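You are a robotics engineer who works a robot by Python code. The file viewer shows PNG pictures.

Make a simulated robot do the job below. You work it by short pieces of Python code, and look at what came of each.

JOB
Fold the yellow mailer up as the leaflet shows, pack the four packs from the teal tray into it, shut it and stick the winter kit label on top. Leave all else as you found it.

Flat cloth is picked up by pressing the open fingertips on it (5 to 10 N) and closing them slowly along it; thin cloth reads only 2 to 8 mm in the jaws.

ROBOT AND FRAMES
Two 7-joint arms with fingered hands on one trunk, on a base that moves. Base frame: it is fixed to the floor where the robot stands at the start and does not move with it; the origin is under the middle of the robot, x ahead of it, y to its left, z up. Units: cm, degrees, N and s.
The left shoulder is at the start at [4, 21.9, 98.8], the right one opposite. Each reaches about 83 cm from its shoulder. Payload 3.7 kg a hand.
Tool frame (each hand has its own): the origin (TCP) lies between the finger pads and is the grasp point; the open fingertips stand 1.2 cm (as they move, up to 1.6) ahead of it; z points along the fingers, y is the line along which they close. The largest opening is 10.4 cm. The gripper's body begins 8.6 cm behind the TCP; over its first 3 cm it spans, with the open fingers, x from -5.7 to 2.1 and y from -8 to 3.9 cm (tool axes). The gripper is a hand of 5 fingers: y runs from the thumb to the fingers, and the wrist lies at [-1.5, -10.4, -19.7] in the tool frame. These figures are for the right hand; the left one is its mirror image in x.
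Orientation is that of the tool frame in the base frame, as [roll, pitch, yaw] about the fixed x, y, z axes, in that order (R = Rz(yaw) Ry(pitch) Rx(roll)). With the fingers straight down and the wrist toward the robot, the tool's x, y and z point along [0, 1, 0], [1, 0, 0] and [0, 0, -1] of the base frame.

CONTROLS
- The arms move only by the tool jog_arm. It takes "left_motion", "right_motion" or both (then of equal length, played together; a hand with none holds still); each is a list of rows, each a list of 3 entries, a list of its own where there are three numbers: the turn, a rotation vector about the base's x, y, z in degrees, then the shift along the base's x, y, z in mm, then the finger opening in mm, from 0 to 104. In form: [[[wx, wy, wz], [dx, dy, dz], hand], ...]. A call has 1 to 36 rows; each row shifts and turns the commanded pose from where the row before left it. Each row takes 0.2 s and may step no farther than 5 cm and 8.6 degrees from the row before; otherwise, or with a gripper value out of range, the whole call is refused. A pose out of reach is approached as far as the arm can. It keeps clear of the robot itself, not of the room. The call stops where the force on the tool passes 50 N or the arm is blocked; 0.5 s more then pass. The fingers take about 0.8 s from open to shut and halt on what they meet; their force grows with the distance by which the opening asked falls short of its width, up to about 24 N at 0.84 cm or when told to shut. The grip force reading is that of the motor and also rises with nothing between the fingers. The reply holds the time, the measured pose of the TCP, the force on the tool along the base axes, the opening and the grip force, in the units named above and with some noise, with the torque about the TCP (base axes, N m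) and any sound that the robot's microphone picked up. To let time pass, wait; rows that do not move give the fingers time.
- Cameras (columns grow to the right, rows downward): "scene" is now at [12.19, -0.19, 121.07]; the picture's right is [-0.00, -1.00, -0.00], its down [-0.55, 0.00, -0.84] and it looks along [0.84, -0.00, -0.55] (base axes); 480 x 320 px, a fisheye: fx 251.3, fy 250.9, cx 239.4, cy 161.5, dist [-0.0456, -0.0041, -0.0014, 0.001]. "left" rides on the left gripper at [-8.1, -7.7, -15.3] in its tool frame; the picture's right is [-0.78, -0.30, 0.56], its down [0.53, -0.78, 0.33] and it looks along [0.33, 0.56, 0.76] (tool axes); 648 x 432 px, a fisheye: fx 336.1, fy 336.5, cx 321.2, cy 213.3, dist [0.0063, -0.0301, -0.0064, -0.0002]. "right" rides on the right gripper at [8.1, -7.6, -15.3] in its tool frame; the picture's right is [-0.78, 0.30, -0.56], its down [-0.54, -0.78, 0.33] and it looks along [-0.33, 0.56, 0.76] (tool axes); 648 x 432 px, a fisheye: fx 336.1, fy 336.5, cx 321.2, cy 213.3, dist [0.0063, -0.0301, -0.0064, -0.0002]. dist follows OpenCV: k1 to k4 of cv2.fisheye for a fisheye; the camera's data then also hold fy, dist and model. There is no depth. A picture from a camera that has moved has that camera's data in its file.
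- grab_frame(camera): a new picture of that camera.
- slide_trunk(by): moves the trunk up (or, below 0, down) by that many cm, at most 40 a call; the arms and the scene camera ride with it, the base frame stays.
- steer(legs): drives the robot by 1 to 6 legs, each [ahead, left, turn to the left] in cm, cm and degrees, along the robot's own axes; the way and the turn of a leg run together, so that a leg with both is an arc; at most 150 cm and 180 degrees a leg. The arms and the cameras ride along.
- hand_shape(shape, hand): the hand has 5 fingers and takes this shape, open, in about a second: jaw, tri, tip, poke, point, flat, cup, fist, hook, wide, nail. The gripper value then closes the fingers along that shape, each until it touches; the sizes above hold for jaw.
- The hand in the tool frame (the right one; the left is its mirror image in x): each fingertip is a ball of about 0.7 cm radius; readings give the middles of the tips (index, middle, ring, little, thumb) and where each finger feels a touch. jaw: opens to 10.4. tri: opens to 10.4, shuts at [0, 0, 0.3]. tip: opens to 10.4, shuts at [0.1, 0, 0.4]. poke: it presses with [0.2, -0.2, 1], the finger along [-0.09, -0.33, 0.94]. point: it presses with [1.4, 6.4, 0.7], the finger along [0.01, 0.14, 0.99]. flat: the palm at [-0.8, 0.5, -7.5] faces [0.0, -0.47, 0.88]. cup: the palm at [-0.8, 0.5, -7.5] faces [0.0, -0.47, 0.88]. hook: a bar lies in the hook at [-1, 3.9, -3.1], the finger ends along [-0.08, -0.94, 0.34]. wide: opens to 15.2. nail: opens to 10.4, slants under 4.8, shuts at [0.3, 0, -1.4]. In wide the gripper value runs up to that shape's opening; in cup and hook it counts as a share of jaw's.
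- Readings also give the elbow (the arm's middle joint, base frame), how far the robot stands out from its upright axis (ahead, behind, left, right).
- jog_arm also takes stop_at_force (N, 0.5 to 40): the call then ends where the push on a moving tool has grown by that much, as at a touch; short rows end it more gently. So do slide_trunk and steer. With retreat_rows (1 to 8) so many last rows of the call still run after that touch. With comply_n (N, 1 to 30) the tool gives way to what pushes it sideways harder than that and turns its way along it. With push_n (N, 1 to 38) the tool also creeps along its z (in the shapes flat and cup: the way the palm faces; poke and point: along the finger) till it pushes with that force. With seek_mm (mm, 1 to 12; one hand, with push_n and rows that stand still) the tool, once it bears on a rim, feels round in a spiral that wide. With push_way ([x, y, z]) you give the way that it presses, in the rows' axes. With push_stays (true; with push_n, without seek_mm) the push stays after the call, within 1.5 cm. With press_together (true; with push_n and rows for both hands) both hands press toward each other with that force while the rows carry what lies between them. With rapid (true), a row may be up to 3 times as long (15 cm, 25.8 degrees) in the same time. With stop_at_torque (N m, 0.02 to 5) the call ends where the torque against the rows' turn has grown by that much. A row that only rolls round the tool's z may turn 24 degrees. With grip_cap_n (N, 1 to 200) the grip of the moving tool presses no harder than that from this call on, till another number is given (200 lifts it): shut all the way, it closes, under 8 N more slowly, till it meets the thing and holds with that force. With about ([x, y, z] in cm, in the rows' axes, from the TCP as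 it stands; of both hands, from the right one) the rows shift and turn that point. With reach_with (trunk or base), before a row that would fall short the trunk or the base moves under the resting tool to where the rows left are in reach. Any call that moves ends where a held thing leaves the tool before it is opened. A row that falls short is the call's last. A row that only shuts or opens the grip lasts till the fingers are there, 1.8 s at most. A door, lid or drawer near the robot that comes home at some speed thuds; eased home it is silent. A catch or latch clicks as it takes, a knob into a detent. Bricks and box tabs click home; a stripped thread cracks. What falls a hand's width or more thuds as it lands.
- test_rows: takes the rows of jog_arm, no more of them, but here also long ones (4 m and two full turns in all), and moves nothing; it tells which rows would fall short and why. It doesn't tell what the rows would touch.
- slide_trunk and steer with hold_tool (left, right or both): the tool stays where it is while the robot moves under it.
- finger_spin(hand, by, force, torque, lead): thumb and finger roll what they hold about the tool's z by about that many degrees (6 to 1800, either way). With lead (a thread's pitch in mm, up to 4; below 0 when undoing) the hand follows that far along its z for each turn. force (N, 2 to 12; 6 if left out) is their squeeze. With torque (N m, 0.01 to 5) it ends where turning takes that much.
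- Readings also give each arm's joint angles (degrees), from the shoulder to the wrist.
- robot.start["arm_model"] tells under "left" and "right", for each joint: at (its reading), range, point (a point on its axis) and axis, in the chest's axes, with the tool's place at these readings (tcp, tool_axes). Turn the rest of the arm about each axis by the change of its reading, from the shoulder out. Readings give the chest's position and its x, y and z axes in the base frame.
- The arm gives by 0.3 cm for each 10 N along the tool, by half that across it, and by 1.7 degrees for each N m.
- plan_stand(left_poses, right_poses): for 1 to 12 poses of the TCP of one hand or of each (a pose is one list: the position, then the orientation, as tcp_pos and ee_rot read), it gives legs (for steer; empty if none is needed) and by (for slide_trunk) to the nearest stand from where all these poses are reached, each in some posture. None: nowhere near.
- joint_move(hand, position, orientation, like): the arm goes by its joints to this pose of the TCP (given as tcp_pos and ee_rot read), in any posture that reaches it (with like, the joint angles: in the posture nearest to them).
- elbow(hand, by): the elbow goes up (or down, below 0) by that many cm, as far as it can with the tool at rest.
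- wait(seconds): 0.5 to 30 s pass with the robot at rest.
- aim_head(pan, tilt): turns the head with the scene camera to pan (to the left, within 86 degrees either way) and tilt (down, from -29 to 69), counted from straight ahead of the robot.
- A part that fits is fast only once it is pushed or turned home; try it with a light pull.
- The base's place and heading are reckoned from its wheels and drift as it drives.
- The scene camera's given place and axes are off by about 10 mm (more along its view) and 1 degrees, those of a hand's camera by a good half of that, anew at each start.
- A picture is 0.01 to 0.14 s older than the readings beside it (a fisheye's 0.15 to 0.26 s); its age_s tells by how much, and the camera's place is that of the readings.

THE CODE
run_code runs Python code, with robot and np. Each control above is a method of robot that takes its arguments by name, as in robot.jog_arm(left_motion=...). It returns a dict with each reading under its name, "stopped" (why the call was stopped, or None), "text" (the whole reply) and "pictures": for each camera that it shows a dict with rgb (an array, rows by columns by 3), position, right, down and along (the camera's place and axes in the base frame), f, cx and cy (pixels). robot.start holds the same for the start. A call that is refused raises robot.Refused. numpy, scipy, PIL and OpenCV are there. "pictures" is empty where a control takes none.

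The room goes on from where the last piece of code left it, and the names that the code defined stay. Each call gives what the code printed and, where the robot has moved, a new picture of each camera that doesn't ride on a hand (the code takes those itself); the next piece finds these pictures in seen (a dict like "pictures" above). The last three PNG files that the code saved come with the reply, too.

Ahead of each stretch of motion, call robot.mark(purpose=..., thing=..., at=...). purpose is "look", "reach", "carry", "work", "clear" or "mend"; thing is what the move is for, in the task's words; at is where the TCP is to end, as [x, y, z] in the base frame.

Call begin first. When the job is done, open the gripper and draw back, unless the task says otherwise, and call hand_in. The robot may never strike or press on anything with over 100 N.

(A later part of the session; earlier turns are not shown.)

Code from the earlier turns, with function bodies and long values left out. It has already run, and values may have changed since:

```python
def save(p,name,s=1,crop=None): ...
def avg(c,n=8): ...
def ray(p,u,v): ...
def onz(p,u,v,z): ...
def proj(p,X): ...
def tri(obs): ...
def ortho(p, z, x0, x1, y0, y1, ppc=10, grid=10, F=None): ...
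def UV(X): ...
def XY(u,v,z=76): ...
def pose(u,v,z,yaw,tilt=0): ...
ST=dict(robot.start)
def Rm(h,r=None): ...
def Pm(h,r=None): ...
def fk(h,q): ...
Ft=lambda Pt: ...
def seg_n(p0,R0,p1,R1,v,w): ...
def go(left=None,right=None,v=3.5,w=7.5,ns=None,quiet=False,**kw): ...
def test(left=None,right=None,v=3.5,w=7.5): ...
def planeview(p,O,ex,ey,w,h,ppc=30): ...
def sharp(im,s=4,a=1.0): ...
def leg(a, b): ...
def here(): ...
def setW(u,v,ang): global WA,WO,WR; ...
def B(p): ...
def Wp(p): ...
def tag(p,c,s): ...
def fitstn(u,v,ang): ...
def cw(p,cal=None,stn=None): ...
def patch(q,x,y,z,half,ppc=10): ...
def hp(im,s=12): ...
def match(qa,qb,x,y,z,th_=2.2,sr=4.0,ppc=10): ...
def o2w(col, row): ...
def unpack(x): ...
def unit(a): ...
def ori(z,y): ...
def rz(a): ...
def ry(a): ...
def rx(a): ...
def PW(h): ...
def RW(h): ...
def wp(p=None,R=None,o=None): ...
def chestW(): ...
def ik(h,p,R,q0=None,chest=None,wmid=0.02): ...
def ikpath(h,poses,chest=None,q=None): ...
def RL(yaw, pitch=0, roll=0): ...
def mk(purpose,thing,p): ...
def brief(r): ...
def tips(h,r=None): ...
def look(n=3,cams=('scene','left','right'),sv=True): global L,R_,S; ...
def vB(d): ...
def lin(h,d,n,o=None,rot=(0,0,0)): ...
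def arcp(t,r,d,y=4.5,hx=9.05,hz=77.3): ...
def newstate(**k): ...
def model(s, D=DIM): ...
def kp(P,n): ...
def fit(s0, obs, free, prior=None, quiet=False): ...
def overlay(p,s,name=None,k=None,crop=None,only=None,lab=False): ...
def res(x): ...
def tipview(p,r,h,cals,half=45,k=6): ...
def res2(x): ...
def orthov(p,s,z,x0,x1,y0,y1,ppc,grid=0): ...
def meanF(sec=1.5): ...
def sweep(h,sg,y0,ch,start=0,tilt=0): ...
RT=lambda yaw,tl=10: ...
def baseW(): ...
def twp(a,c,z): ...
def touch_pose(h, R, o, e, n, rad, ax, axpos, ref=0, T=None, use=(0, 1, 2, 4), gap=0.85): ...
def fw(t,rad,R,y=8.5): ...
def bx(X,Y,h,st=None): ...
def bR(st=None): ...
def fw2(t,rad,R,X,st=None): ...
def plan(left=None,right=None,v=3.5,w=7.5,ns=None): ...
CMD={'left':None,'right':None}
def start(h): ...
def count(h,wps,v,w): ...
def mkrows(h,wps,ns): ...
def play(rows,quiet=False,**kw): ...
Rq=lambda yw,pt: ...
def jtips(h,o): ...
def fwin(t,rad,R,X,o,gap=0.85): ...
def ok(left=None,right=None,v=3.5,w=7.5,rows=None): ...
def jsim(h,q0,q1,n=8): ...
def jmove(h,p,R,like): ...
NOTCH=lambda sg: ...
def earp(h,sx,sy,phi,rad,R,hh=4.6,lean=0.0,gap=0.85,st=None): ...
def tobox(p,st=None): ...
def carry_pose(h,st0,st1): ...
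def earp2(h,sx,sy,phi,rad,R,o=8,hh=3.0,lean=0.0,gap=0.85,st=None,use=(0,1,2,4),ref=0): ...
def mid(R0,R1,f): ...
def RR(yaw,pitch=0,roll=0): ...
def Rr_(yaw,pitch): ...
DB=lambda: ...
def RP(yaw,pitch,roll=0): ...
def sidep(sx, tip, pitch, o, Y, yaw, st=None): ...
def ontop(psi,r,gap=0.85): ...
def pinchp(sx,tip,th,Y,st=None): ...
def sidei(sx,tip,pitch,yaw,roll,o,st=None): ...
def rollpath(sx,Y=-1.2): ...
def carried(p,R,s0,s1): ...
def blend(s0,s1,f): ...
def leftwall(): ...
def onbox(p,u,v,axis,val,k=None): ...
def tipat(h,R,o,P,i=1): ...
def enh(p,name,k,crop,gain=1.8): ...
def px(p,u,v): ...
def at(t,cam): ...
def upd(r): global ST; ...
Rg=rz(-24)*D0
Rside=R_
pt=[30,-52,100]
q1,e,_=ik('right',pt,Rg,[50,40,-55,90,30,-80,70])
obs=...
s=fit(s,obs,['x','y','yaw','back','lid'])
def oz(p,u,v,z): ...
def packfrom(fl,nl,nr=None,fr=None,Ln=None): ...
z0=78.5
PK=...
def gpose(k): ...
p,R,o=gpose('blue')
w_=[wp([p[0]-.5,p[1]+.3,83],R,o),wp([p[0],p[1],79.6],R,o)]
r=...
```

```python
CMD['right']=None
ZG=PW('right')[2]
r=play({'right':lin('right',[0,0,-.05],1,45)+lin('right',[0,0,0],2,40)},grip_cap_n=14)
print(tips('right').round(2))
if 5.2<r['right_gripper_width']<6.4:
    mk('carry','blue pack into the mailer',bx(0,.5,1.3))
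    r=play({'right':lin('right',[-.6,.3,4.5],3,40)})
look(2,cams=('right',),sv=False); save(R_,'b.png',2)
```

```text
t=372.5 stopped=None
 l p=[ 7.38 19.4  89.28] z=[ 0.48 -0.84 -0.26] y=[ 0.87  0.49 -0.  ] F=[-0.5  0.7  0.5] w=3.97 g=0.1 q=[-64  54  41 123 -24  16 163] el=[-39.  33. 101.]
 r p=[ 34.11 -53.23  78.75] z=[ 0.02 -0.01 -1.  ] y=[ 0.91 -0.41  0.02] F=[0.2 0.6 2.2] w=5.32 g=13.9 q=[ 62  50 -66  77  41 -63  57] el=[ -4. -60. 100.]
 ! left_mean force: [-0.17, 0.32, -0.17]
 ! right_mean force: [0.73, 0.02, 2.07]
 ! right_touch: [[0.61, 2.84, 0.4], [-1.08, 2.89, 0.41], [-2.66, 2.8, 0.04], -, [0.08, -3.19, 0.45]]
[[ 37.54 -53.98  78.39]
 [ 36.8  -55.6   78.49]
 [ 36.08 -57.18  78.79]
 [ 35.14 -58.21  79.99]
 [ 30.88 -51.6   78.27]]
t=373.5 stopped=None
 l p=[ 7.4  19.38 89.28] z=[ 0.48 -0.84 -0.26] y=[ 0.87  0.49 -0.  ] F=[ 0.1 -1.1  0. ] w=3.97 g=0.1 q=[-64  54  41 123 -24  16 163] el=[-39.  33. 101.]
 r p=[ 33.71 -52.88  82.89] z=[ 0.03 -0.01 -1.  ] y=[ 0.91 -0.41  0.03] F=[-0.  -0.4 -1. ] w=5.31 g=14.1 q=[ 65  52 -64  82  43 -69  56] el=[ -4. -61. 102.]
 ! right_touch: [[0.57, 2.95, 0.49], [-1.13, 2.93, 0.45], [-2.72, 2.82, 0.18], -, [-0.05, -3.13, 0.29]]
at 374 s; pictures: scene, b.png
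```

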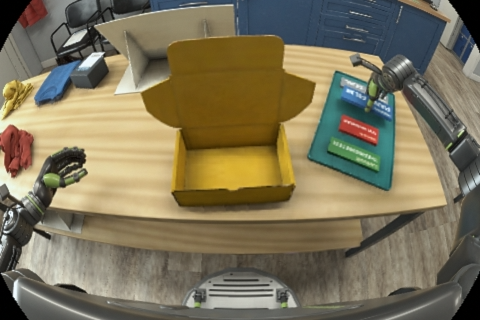

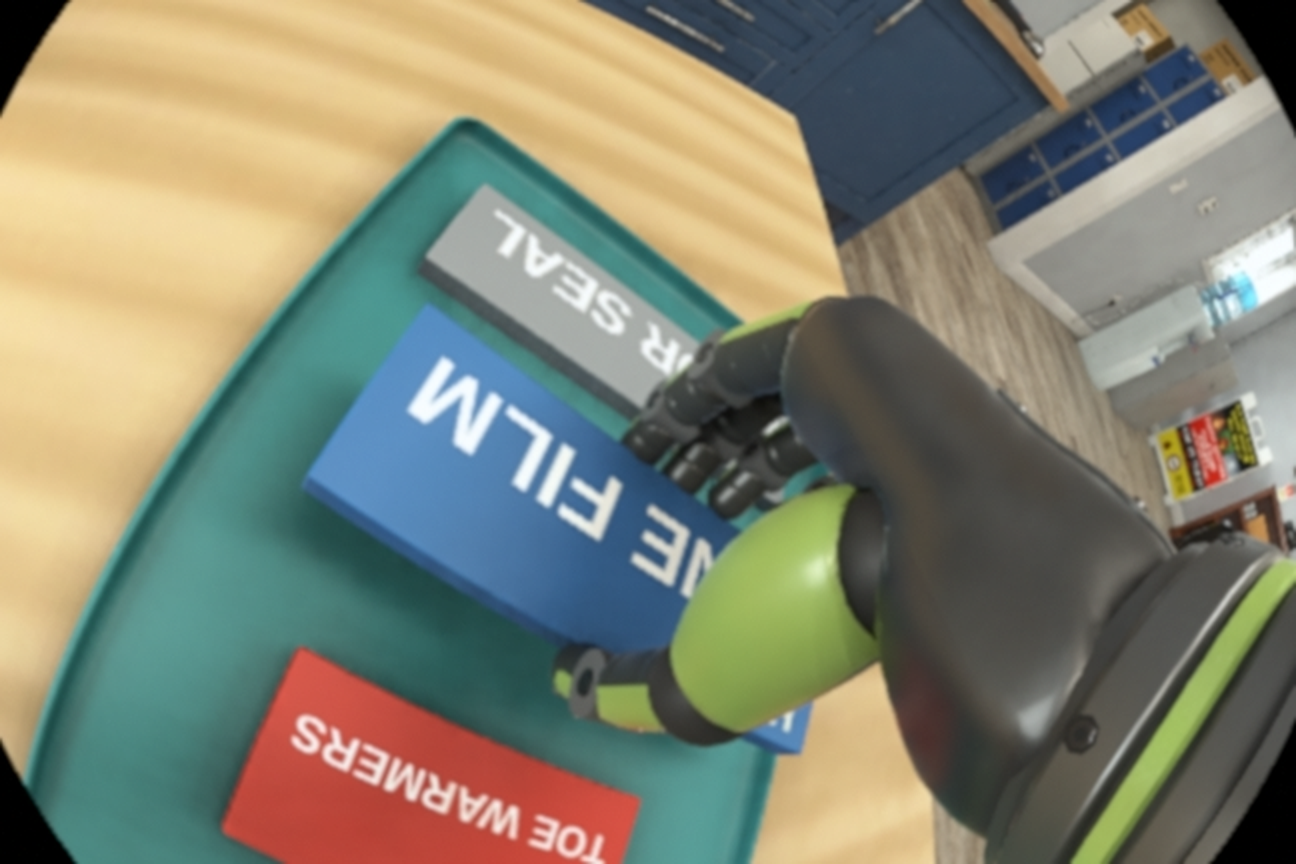

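```python
def carry_in(name,hstack,oh,Y=.5):
    Rb=bR()*RP(0,88.5); R0=RW('right'); p0=PW('right')
    tgt=bx(-.65,Y,0); tgt[2]=ZG-.3+hstack
    w_=[]
    if p0[0]>21: w_.append(wp([18.5,-46,87.5],mid(R0,Rb,.35),oh))
    w_+=[wp([14.5,-33,88.3],mid(R0,Rb,.75),oh),wp([tgt[0],tgt[1]-3,88.3],Rb,oh),wp([tgt[0],tgt[1],86.8],Rb,oh),wp(tgt+[0,0,.9],Rb,oh)]
    if not ok(right=w_): return None
    mk('carry',name+' pack into the mailer',tgt)
    r=go(right=w_[:-1],v=3.2,quiet=True)
    if r['stopped']: brief(r); return None
    look(1,cams=('right',),sv=False); save(R_,'a.png',2)
    r=go(right=w_[-1:],v=2.2,quiet=True)
    if r['stopped'] or abs(r['right_ft_force'][2])>4: brief(r); return None
    r=play({'right':lin('right',[0,0,-1.6],5,oh)},stop_at_force=3)
    return r
r=carry_in('blue',0,40)
look(2,cams=('right',),sv=False); save(R_,'b.png',2)
```

```text
t=380.4 stopped=stopped in row 4 (right hand): the force on the tool changed by as much as was asked; the commanded pose now lies on the row's line, as far along as the tool got
 l p=[ 7.55 19.54 89.16] z=[ 0.48 -0.84 -0.26] y=[ 0.87  0.49 -0.  ] F=[ 0.5  1.2 -0.1] w=3.97 g=0.1 q=[-65  54  41 123 -24  16 163] el=[-40.  33. 101.]
 r p=[ 13.   -12.81  78.46] z=[ 0.02 -0.   -1.  ] y=[1.   0.06 0.02] F=[ 0.1  0.  -0.9] w=5.29 g=14.7 q=[ 67  17 -91 116  29 -95  93] el=[  5. -44.  98.]
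 ! right_touch: [[0.57, 2.86, 0.36], [-1.07, 2.84, 0.39], [-2.88, 2.93, 0.13], -, [0.0, -3.09, 0.23]]
 ! stopped in row 4 (right hand): the force on the tool changed by as much as was asked; the commanded pose now lies on the row's line, as far along as the tool got
at 380 s; pictures: scene, a.png, b.png
```

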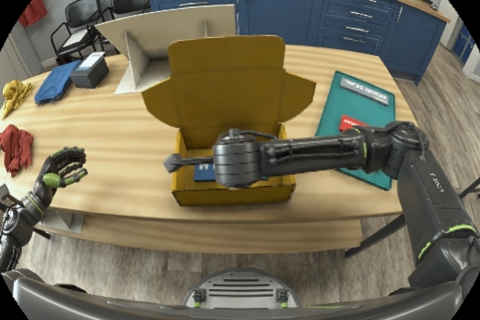

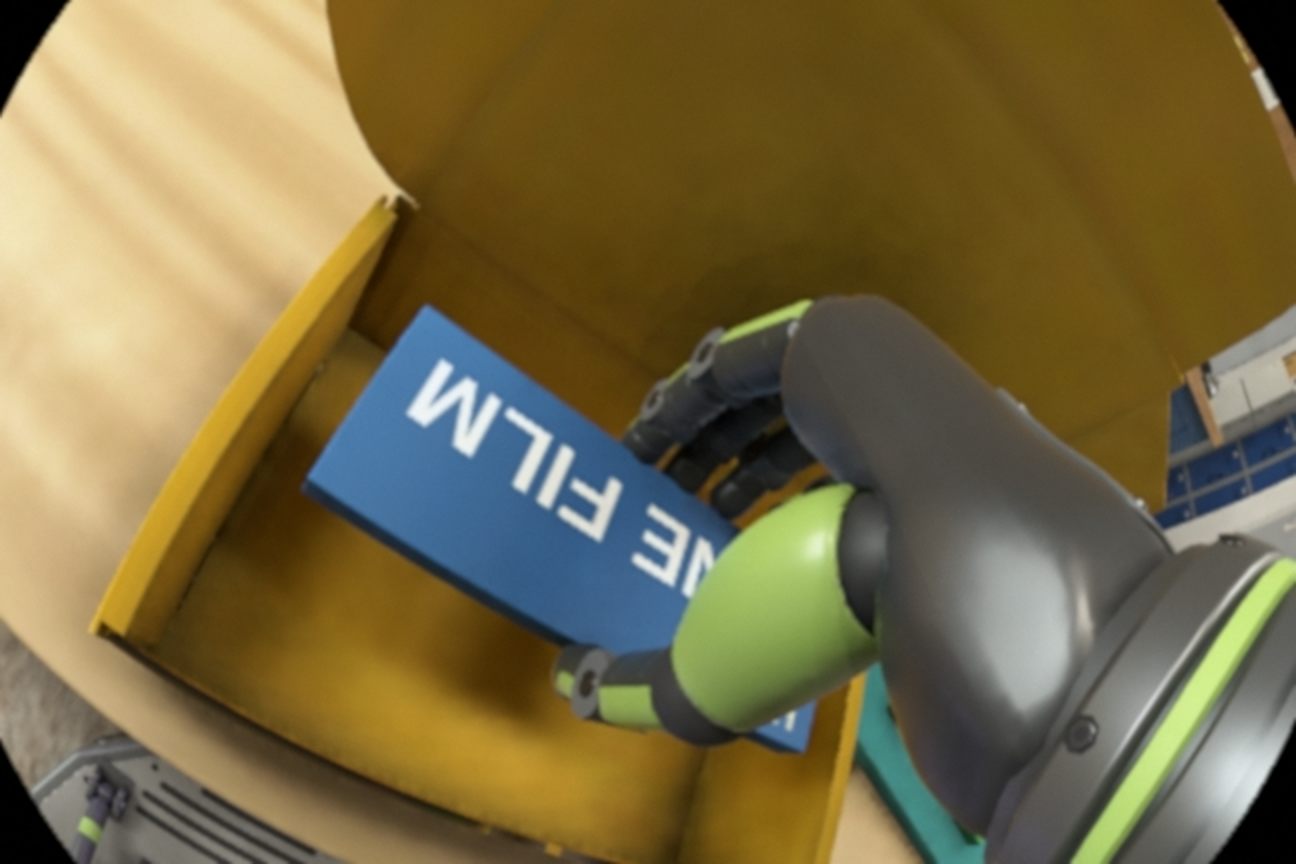

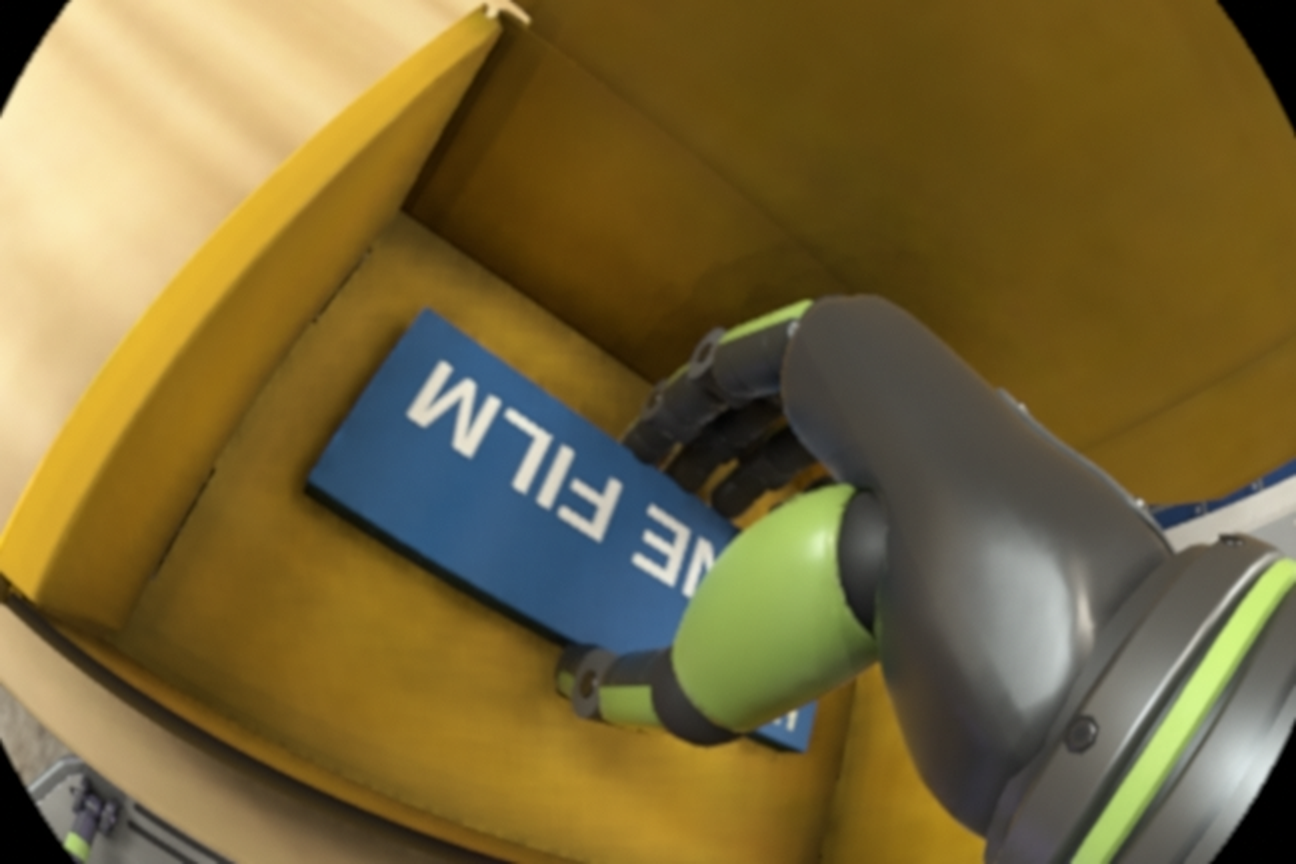

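```python
Rb2=at(371.1,'right'); z0=78.7
fl,nl=oz(Rb2,525,128,z0),oz(Rb2,457,205,z0); d=unit(oz(Rb2,668,355,z0)-nl)
print(PK['grey']); g2=packfrom(fl,nl,nl+17.3*d); print(g2, 'rim',(oz(Rb2,505,88,77.6)-fl)@rz(-24).apply([1,0,0]))
PK['grey']['c']=(PK['grey']['c']+g2['c'])/2
def release_to(name,o_rel,shift=0.,extra=14):
    p,R,o=gpose(name); p=p+R.apply([0,shift,0]); o=o-14+extra
    CMD['right']=None; p0,R0=PW('right'),RW('right')
    rel=[wp(p0+[0,0,.1],R0,o_rel),wp([p0[0],p0[1]-.5,87.3],R0,o_rel)]
    w_=[wp([14,-29,88],mid(R0,R,.3),o)]
    if p[0]>21: w_.append(wp([19,-44,86.5],mid(R0,R,.7),o))
    w_+=[wp([p[0]-.6,p[1]+.4,83],R,o),wp([p[0],p[1],79.5],R,o)]
    if not ok(right=rel+w_): return None
    mk('clear','pack in the mailer',[p0[0],p0[1],87.3])
    r=go(right=rel,ns=[2,3],quiet=True)
    mk('reach',name+' pack in the teal tray',[p[0],p[1],78.7])
    r=go(right=w_,quiet=True)
    if r['stopped'] or abs(r['right_ft_force'][2])>3: brief(r); return None
    r=play({'right':lin('right',[0,0,-1.4],4,o)},stop_at_force=3.5)
    print(tips('right').round(2))
    return r
def grab(name):
    global ZG
    CMD['right']=None; ZG=PW('right')[2]; w=PK[name]['w']; oh=round(w*10-18)
    r=play({'right':lin('right',[0,0,-.05],1,oh+5)+lin('right',[0,0,0],2,oh)},grip_cap_n=14)
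    if not w-.9<r['right_gripper_width']<w+.4: return None
    mk('carry',name+' pack into the mailer',bx(0,.5,2))
    r=play({'right':lin('right',[-.6,.3,4.5],3,oh)})
    return oh
r=release_to('grey',70,shift=-.15,extra=13)
look(1,cams=('right',),sv=False); save(R_,'a.png',2)
if r and 78.45<PW('right')[2]<78.9:
    oh=grab('grey')
    look(1,cams=('right',),sv=False); save(R_,'b.png',2)
```

```text
{'c': array([ 43.41106928, -56.81727598,  78.5       ]), 'w': np.float64(5.066334994141248), 'l': np.float64(17.3), 'yaw': np.float64(-24.287734709857446)}
{'c': array([ 43.10263003, -56.77462954,  78.7       ]), 'w': np.float64(5.170068634764468), 'l': np.float64(17.3), 'yaw': np.float64(-23.82940279301421)} rim 2.8703797348163755
t=388.1 stopped=stopped in row 4 (right hand): the force on the tool changed by as much as was asked; the commanded pose now lies on the row's line, as far along as the tool got
 l p=[ 7.4  19.42 89.11] z=[ 0.48 -0.84 -0.26] y=[ 0.87  0.49 -0.  ] F=[ 0.2  0.2 -0.3] w=3.97 g=0.0 q=[-65  54  41 123 -24  16 163] el=[-40.  33. 101.]
 r p=[ 43.32 -56.5   78.6 ] z=[ 0.03 -0.01 -1.  ] y=[ 0.91 -0.41  0.03] F=[-0.6 -0.7  0.9] w=6.49 g=0.2 q=[ 72  32 -70  35  52 -50  35] el=[  4. -52. 102.]
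 ! stopped in row 4 (right hand): the force on the tool changed by as much as was asked; the commanded pose now lies on the row's line, as far along as the tool got
[[ 47.11 -57.53  78.34]
 [ 46.44 -59.14  78.28]
 [ 45.83 -60.71  78.7 ]
 [ 45.38 -62.06  79.89]
 [ 39.62 -54.82  78.21]]
t=389.4 stopped=None
 l p=[ 7.37 19.43 89.11] z=[ 0.48 -0.84 -0.26] y=[ 0.87  0.49 -0.  ] F=[-0.   0.5 -0.5] w=3.97 g=0.0 q=[-65  54  41 123 -24  16 163] el=[-40.  33. 101.]
 r p=[ 43.38 -56.41  78.74] z=[ 0.03 -0.01 -1.  ] y=[ 0.91 -0.41  0.03] F=[-0.5 -0.4  2.2] w=4.41 g=14.0 q=[ 72  32 -70  35  52 -50  35] el=[  3. -53. 102.]
 ! left_mean force: [-0.3, -0.19, 0.04]
 ! right_mean force: [-0.05, 0.13, 1.84]
 ! right_touch: [[0.53, 2.5, 0.32], [-1.07, 2.34, 0.43], [-2.73, 2.35, 0.08], -, [0.1, -2.62, 0.36]]
t=390.4 stopped=None
 l p=[ 7.38 19.42 89.12] z=[ 0.48 -0.84 -0.26] y=[ 0.87  0.49 -0.  ] F=[ 0.5 -0.2 -1. ] w=3.97 g=0.0 q=[-65  54  41 123 -24  16 163] el=[-40.  33. 101.]
 r p=[ 42.85 -56.25  82.97] z=[ 0.03 -0.01 -1.  ] y=[ 0.91 -0.41  0.03] F=[-0.1  0.6 -0.5] w=4.35 g=14.1 q=[ 75  36 -69  44  51 -57  38] el=[  2. -55. 103.]
 ! right_touch: [[0.66, 2.55, 0.44], [-1.02, 2.44, 0.4], [-2.71, 2.36, 0.29], -, [0.11, -2.55, 0.32]]
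at 390 s; pictures: scene, a.png, b.png
```

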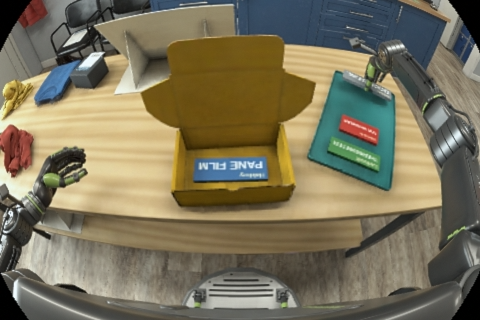

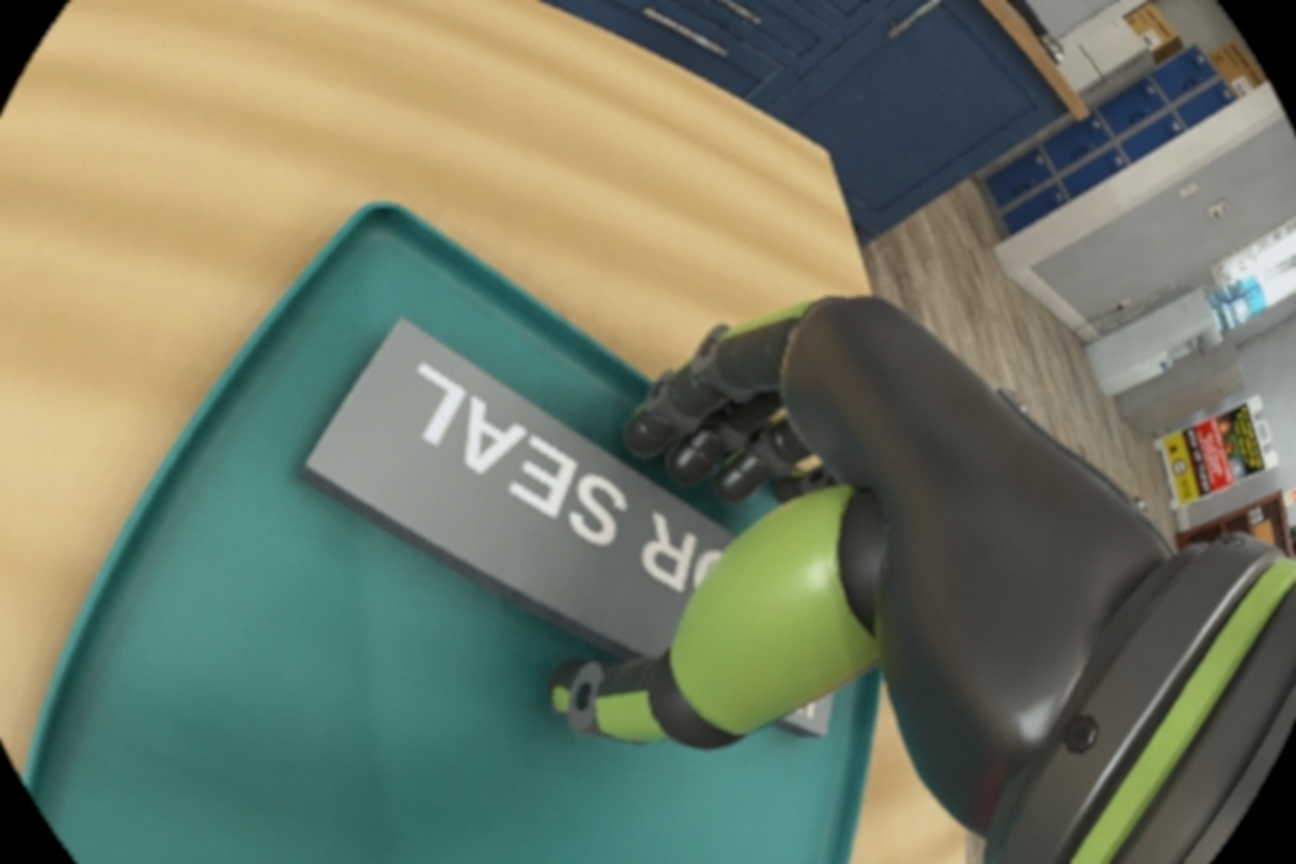

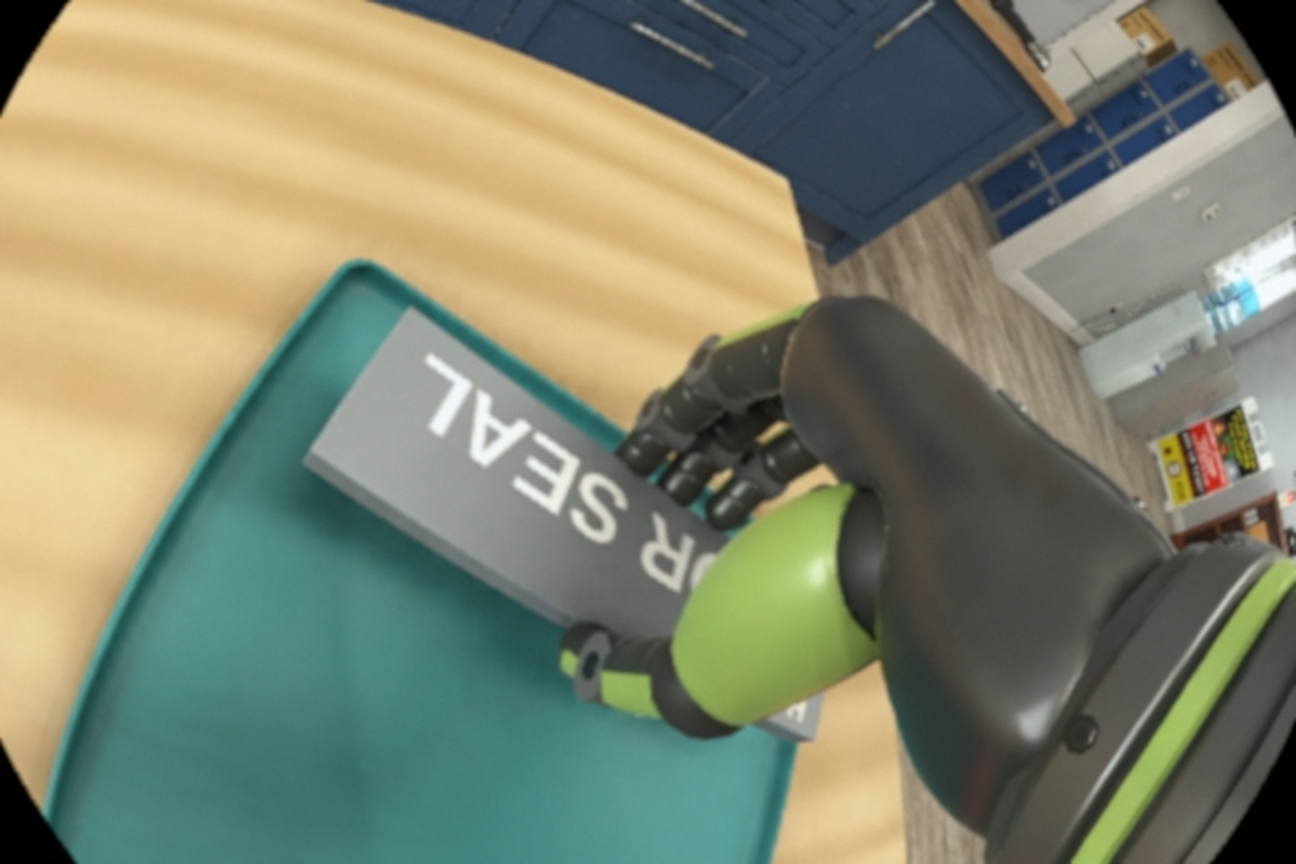

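```python
import inspect
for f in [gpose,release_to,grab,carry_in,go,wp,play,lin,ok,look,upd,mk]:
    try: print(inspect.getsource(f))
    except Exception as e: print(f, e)
print(PK, s)
look('c0')
```

```text
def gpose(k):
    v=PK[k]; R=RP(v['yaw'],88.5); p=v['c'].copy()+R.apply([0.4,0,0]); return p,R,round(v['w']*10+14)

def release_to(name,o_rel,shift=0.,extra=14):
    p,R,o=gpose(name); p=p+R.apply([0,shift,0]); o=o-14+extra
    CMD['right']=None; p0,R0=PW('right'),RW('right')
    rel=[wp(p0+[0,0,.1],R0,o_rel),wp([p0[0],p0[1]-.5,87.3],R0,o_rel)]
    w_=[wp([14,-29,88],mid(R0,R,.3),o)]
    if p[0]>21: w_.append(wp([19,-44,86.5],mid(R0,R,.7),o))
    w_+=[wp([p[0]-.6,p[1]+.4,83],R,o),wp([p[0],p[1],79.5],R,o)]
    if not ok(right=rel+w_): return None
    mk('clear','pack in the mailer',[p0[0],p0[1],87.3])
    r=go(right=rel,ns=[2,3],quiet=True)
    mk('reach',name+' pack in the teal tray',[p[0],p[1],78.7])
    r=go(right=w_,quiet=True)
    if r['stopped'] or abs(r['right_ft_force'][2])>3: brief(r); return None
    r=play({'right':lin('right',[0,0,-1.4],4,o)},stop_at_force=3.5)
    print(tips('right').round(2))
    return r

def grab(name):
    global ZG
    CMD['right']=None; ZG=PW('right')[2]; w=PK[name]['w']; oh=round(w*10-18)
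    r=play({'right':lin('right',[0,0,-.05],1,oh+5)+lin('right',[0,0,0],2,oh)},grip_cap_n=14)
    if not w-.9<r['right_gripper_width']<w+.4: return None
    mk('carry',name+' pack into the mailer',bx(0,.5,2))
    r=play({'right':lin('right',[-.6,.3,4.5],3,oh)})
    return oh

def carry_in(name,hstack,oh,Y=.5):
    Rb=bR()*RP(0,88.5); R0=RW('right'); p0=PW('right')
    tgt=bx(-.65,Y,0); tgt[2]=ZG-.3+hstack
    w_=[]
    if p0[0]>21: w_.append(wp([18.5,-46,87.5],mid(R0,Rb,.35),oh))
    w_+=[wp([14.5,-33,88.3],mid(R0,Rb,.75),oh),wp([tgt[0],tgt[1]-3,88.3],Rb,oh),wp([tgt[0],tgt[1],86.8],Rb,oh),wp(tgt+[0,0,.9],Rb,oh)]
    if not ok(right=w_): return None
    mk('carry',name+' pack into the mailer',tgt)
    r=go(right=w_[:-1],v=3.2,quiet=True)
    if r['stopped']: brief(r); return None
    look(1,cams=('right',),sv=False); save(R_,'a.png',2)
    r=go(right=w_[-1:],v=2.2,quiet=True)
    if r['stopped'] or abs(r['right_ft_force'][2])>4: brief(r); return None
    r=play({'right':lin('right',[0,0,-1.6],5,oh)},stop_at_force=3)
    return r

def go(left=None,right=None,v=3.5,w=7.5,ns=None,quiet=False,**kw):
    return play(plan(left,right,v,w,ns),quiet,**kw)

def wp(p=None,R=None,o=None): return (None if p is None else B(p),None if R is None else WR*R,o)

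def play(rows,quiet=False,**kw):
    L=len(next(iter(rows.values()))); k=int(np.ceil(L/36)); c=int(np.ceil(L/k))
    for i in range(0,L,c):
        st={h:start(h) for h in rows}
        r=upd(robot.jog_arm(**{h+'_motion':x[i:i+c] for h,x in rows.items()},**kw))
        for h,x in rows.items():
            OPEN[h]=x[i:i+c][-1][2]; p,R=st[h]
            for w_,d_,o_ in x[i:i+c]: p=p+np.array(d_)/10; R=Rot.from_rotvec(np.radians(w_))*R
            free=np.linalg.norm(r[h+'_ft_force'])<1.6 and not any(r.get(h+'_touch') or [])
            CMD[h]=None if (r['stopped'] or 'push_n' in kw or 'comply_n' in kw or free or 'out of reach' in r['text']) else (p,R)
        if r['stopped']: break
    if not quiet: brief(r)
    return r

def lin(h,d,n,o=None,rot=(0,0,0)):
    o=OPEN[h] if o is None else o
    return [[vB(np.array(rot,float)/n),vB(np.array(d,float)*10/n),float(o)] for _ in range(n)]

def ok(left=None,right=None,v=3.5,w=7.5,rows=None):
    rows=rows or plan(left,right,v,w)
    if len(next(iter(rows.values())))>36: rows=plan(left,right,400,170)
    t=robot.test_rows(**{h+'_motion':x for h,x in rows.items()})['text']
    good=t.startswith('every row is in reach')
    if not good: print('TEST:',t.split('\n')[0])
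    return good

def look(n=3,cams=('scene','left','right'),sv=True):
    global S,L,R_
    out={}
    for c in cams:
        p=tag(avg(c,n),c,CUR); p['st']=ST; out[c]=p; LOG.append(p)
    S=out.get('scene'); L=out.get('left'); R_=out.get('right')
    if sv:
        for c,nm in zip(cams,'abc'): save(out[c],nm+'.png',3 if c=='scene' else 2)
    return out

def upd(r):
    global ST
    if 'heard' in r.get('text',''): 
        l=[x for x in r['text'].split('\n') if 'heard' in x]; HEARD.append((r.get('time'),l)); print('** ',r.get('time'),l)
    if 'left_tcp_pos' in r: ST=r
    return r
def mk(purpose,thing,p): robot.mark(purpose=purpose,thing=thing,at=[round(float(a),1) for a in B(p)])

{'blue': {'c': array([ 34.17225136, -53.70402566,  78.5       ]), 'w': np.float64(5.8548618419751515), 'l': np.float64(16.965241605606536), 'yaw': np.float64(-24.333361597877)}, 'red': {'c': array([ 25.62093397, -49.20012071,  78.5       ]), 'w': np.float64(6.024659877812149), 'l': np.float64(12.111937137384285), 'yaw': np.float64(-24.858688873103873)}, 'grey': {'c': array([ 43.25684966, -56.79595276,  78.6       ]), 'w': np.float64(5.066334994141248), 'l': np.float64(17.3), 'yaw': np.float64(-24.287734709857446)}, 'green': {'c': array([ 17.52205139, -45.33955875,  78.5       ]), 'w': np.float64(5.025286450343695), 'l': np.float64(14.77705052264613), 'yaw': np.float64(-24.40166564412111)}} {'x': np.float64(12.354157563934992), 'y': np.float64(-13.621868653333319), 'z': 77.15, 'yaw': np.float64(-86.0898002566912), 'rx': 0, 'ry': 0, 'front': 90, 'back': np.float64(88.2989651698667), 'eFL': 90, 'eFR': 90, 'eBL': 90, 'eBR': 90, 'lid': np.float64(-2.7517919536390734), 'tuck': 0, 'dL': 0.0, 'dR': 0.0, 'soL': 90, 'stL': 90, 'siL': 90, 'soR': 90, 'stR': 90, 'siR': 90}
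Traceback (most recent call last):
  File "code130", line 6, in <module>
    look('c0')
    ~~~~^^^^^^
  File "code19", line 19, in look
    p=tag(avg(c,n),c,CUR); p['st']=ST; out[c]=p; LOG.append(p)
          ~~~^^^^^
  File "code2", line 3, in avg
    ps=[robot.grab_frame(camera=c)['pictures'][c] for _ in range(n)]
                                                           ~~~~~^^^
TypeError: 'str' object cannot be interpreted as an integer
at 390 s; pictures: none, as the robot has not moved
```

```python
look(3)
brief(ST)
```

```text
t=390.4 stopped=None
 l p=[ 7.38 19.42 89.12] z=[ 0.48 -0.84 -0.26] y=[ 0.87  0.49 -0.  ] F=[ 0.5 -0.2 -1. ] w=3.97 g=0.0 q=[-65  54  41 123 -24  16 163] el=[-40.  33. 101.]
 r p=[ 42.85 -56.25  82.97] z=[ 0.03 -0.01 -1.  ] y=[ 0.91 -0.41  0.03] F=[-0.1  0.6 -0.5] w=4.35 g=14.1 q=[ 75  36 -69  44  51 -57  38] el=[  2. -55. 103.]
 ! right_touch: [[0.66, 2.55, 0.44], [-1.02, 2.44, 0.4], [-2.71, 2.36, 0.29], -, [0.11, -2.55, 0.32]]
at 390 s; pictures: a.png, b.png, c.png
```

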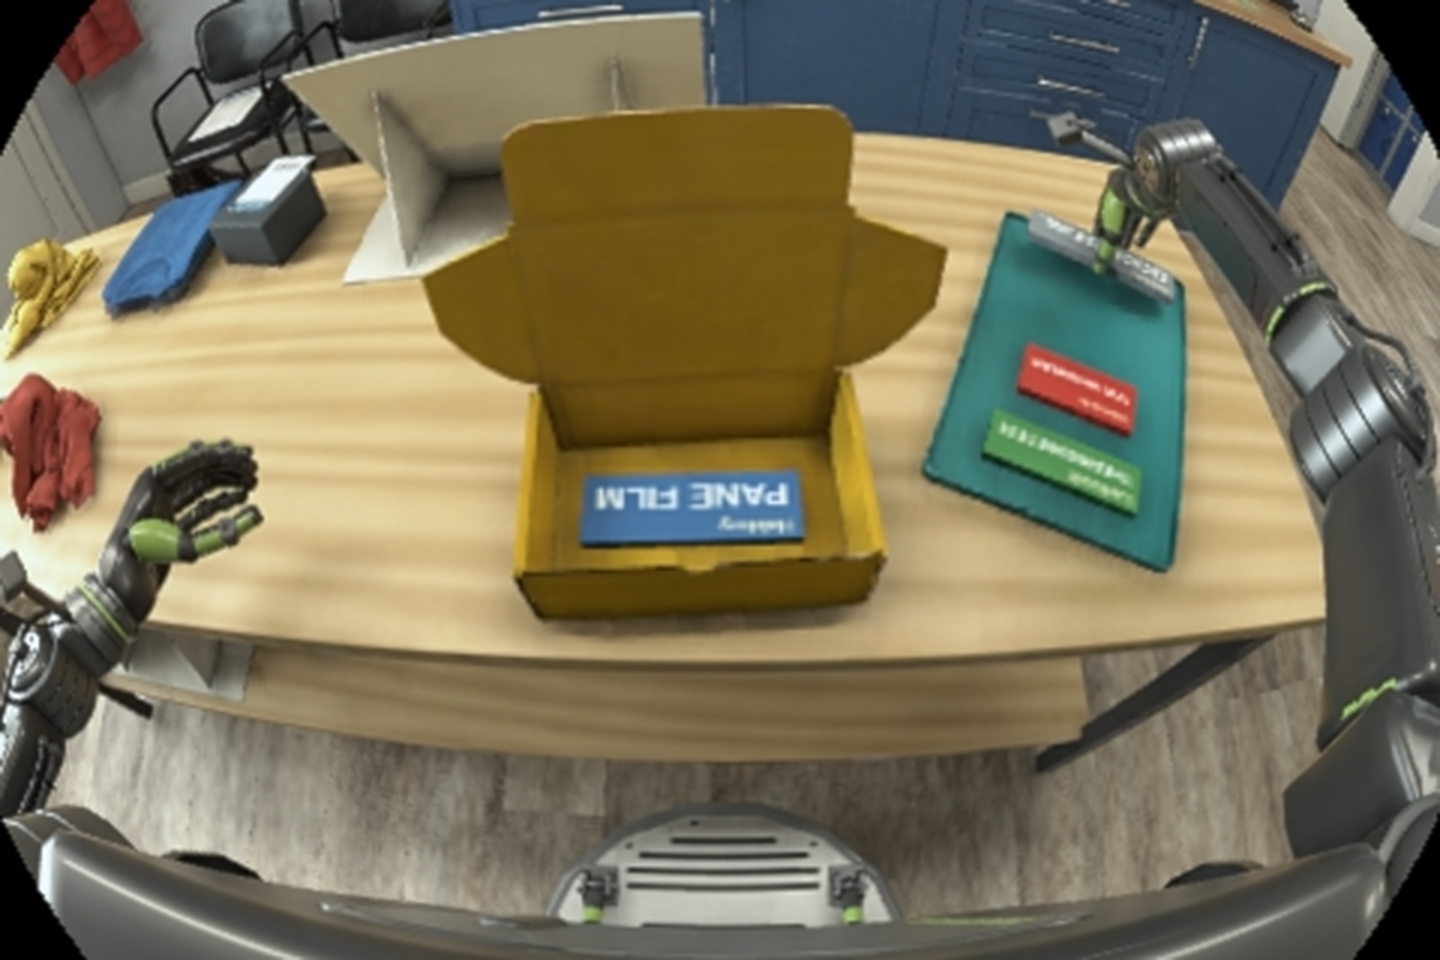

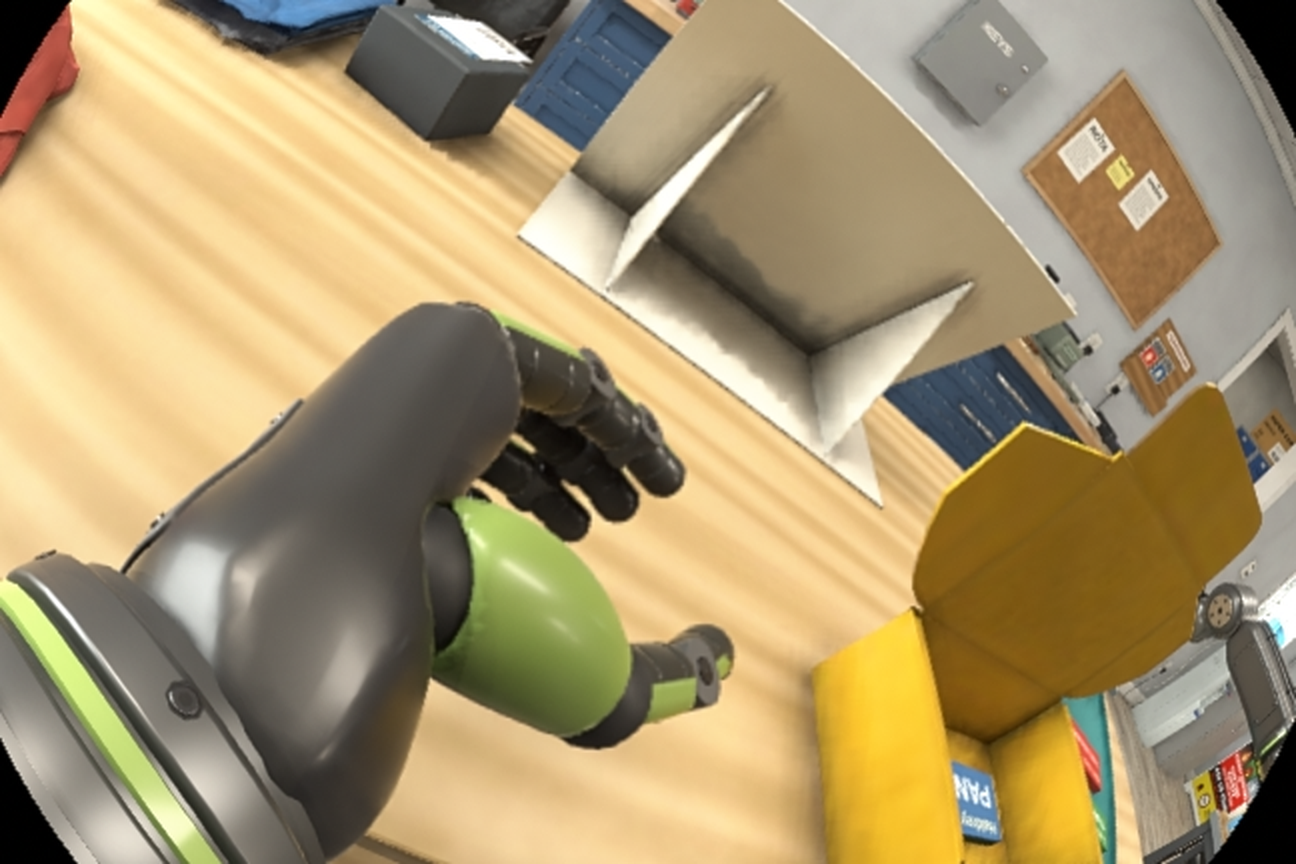

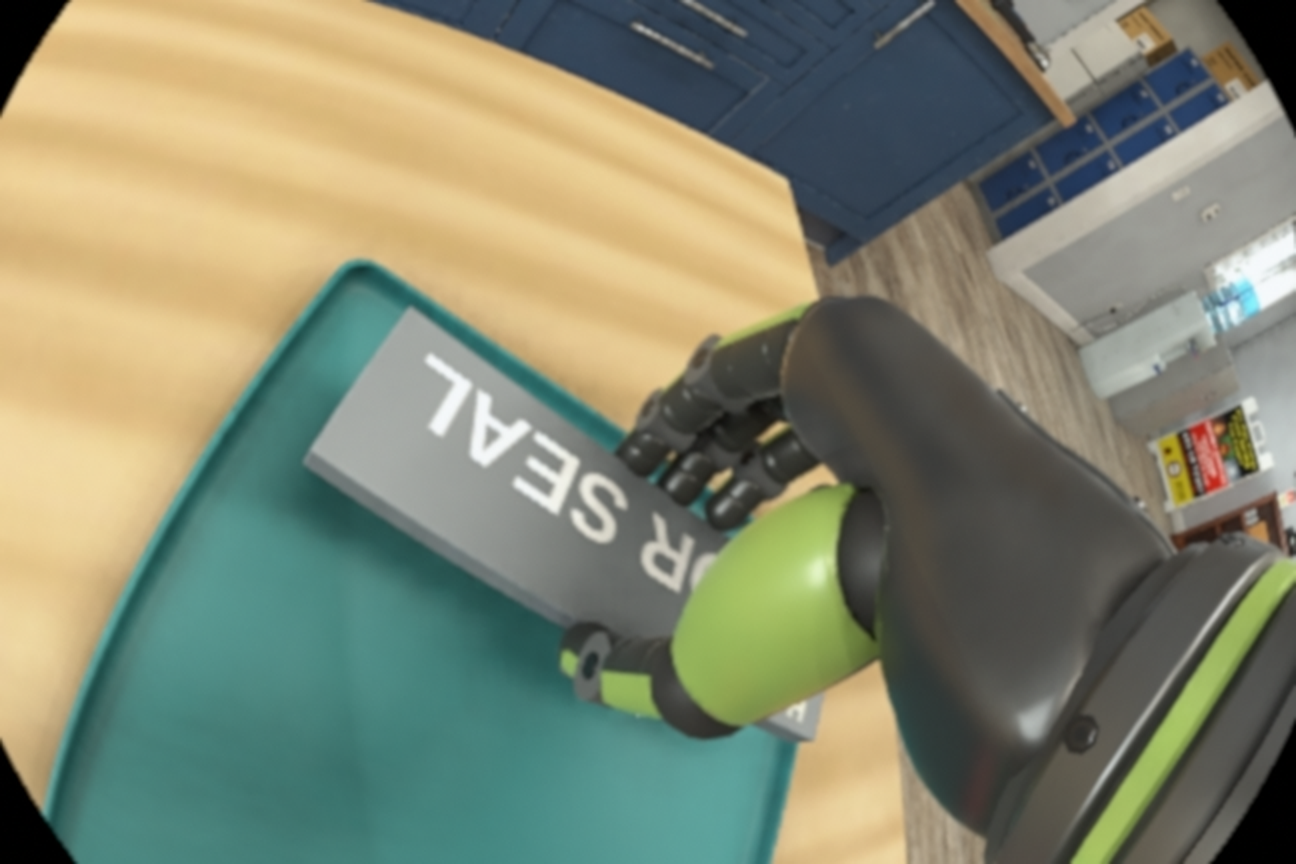

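```python
print(oh,ZG)
r=carry_in('grey',1.1,oh)
look(3)
```

```text
33 78.6
t=397.6 stopped=stopped in row 4 (right hand): the force on the tool changed by as much as was asked; the commanded pose now lies on the row's line, as far along as the tool got
 l p=[ 7.48 19.56 89.17] z=[ 0.48 -0.84 -0.26] y=[ 0.87  0.49 -0.  ] F=[-0.3  0.2  0.4] w=3.97 g=0.0 q=[-65  54  41 123 -24  16 163] el=[-39.  33. 101.]
 r p=[ 12.94 -12.87  79.66] z=[ 0.03  0.   -1.  ] y=[1.   0.07 0.03] F=[ 0.3 -0.1 -0.3] w=4.41 g=14.2 q=[ 66  17 -88 117  28 -98  90] el=[  5. -44.  97.]
 ! right_touch: [[0.6, 2.49, 0.51], [-1.12, 2.45, 0.3], [-2.66, 2.38, 0.11], -, [0.01, -2.49, 0.3]]
 ! stopped in row 4 (right hand): the force on the tool changed by as much as was asked; the commanded pose now lies on the row's line, as far along as the tool got
at 398 s; pictures: scene, a.png, b.png, c.png
```

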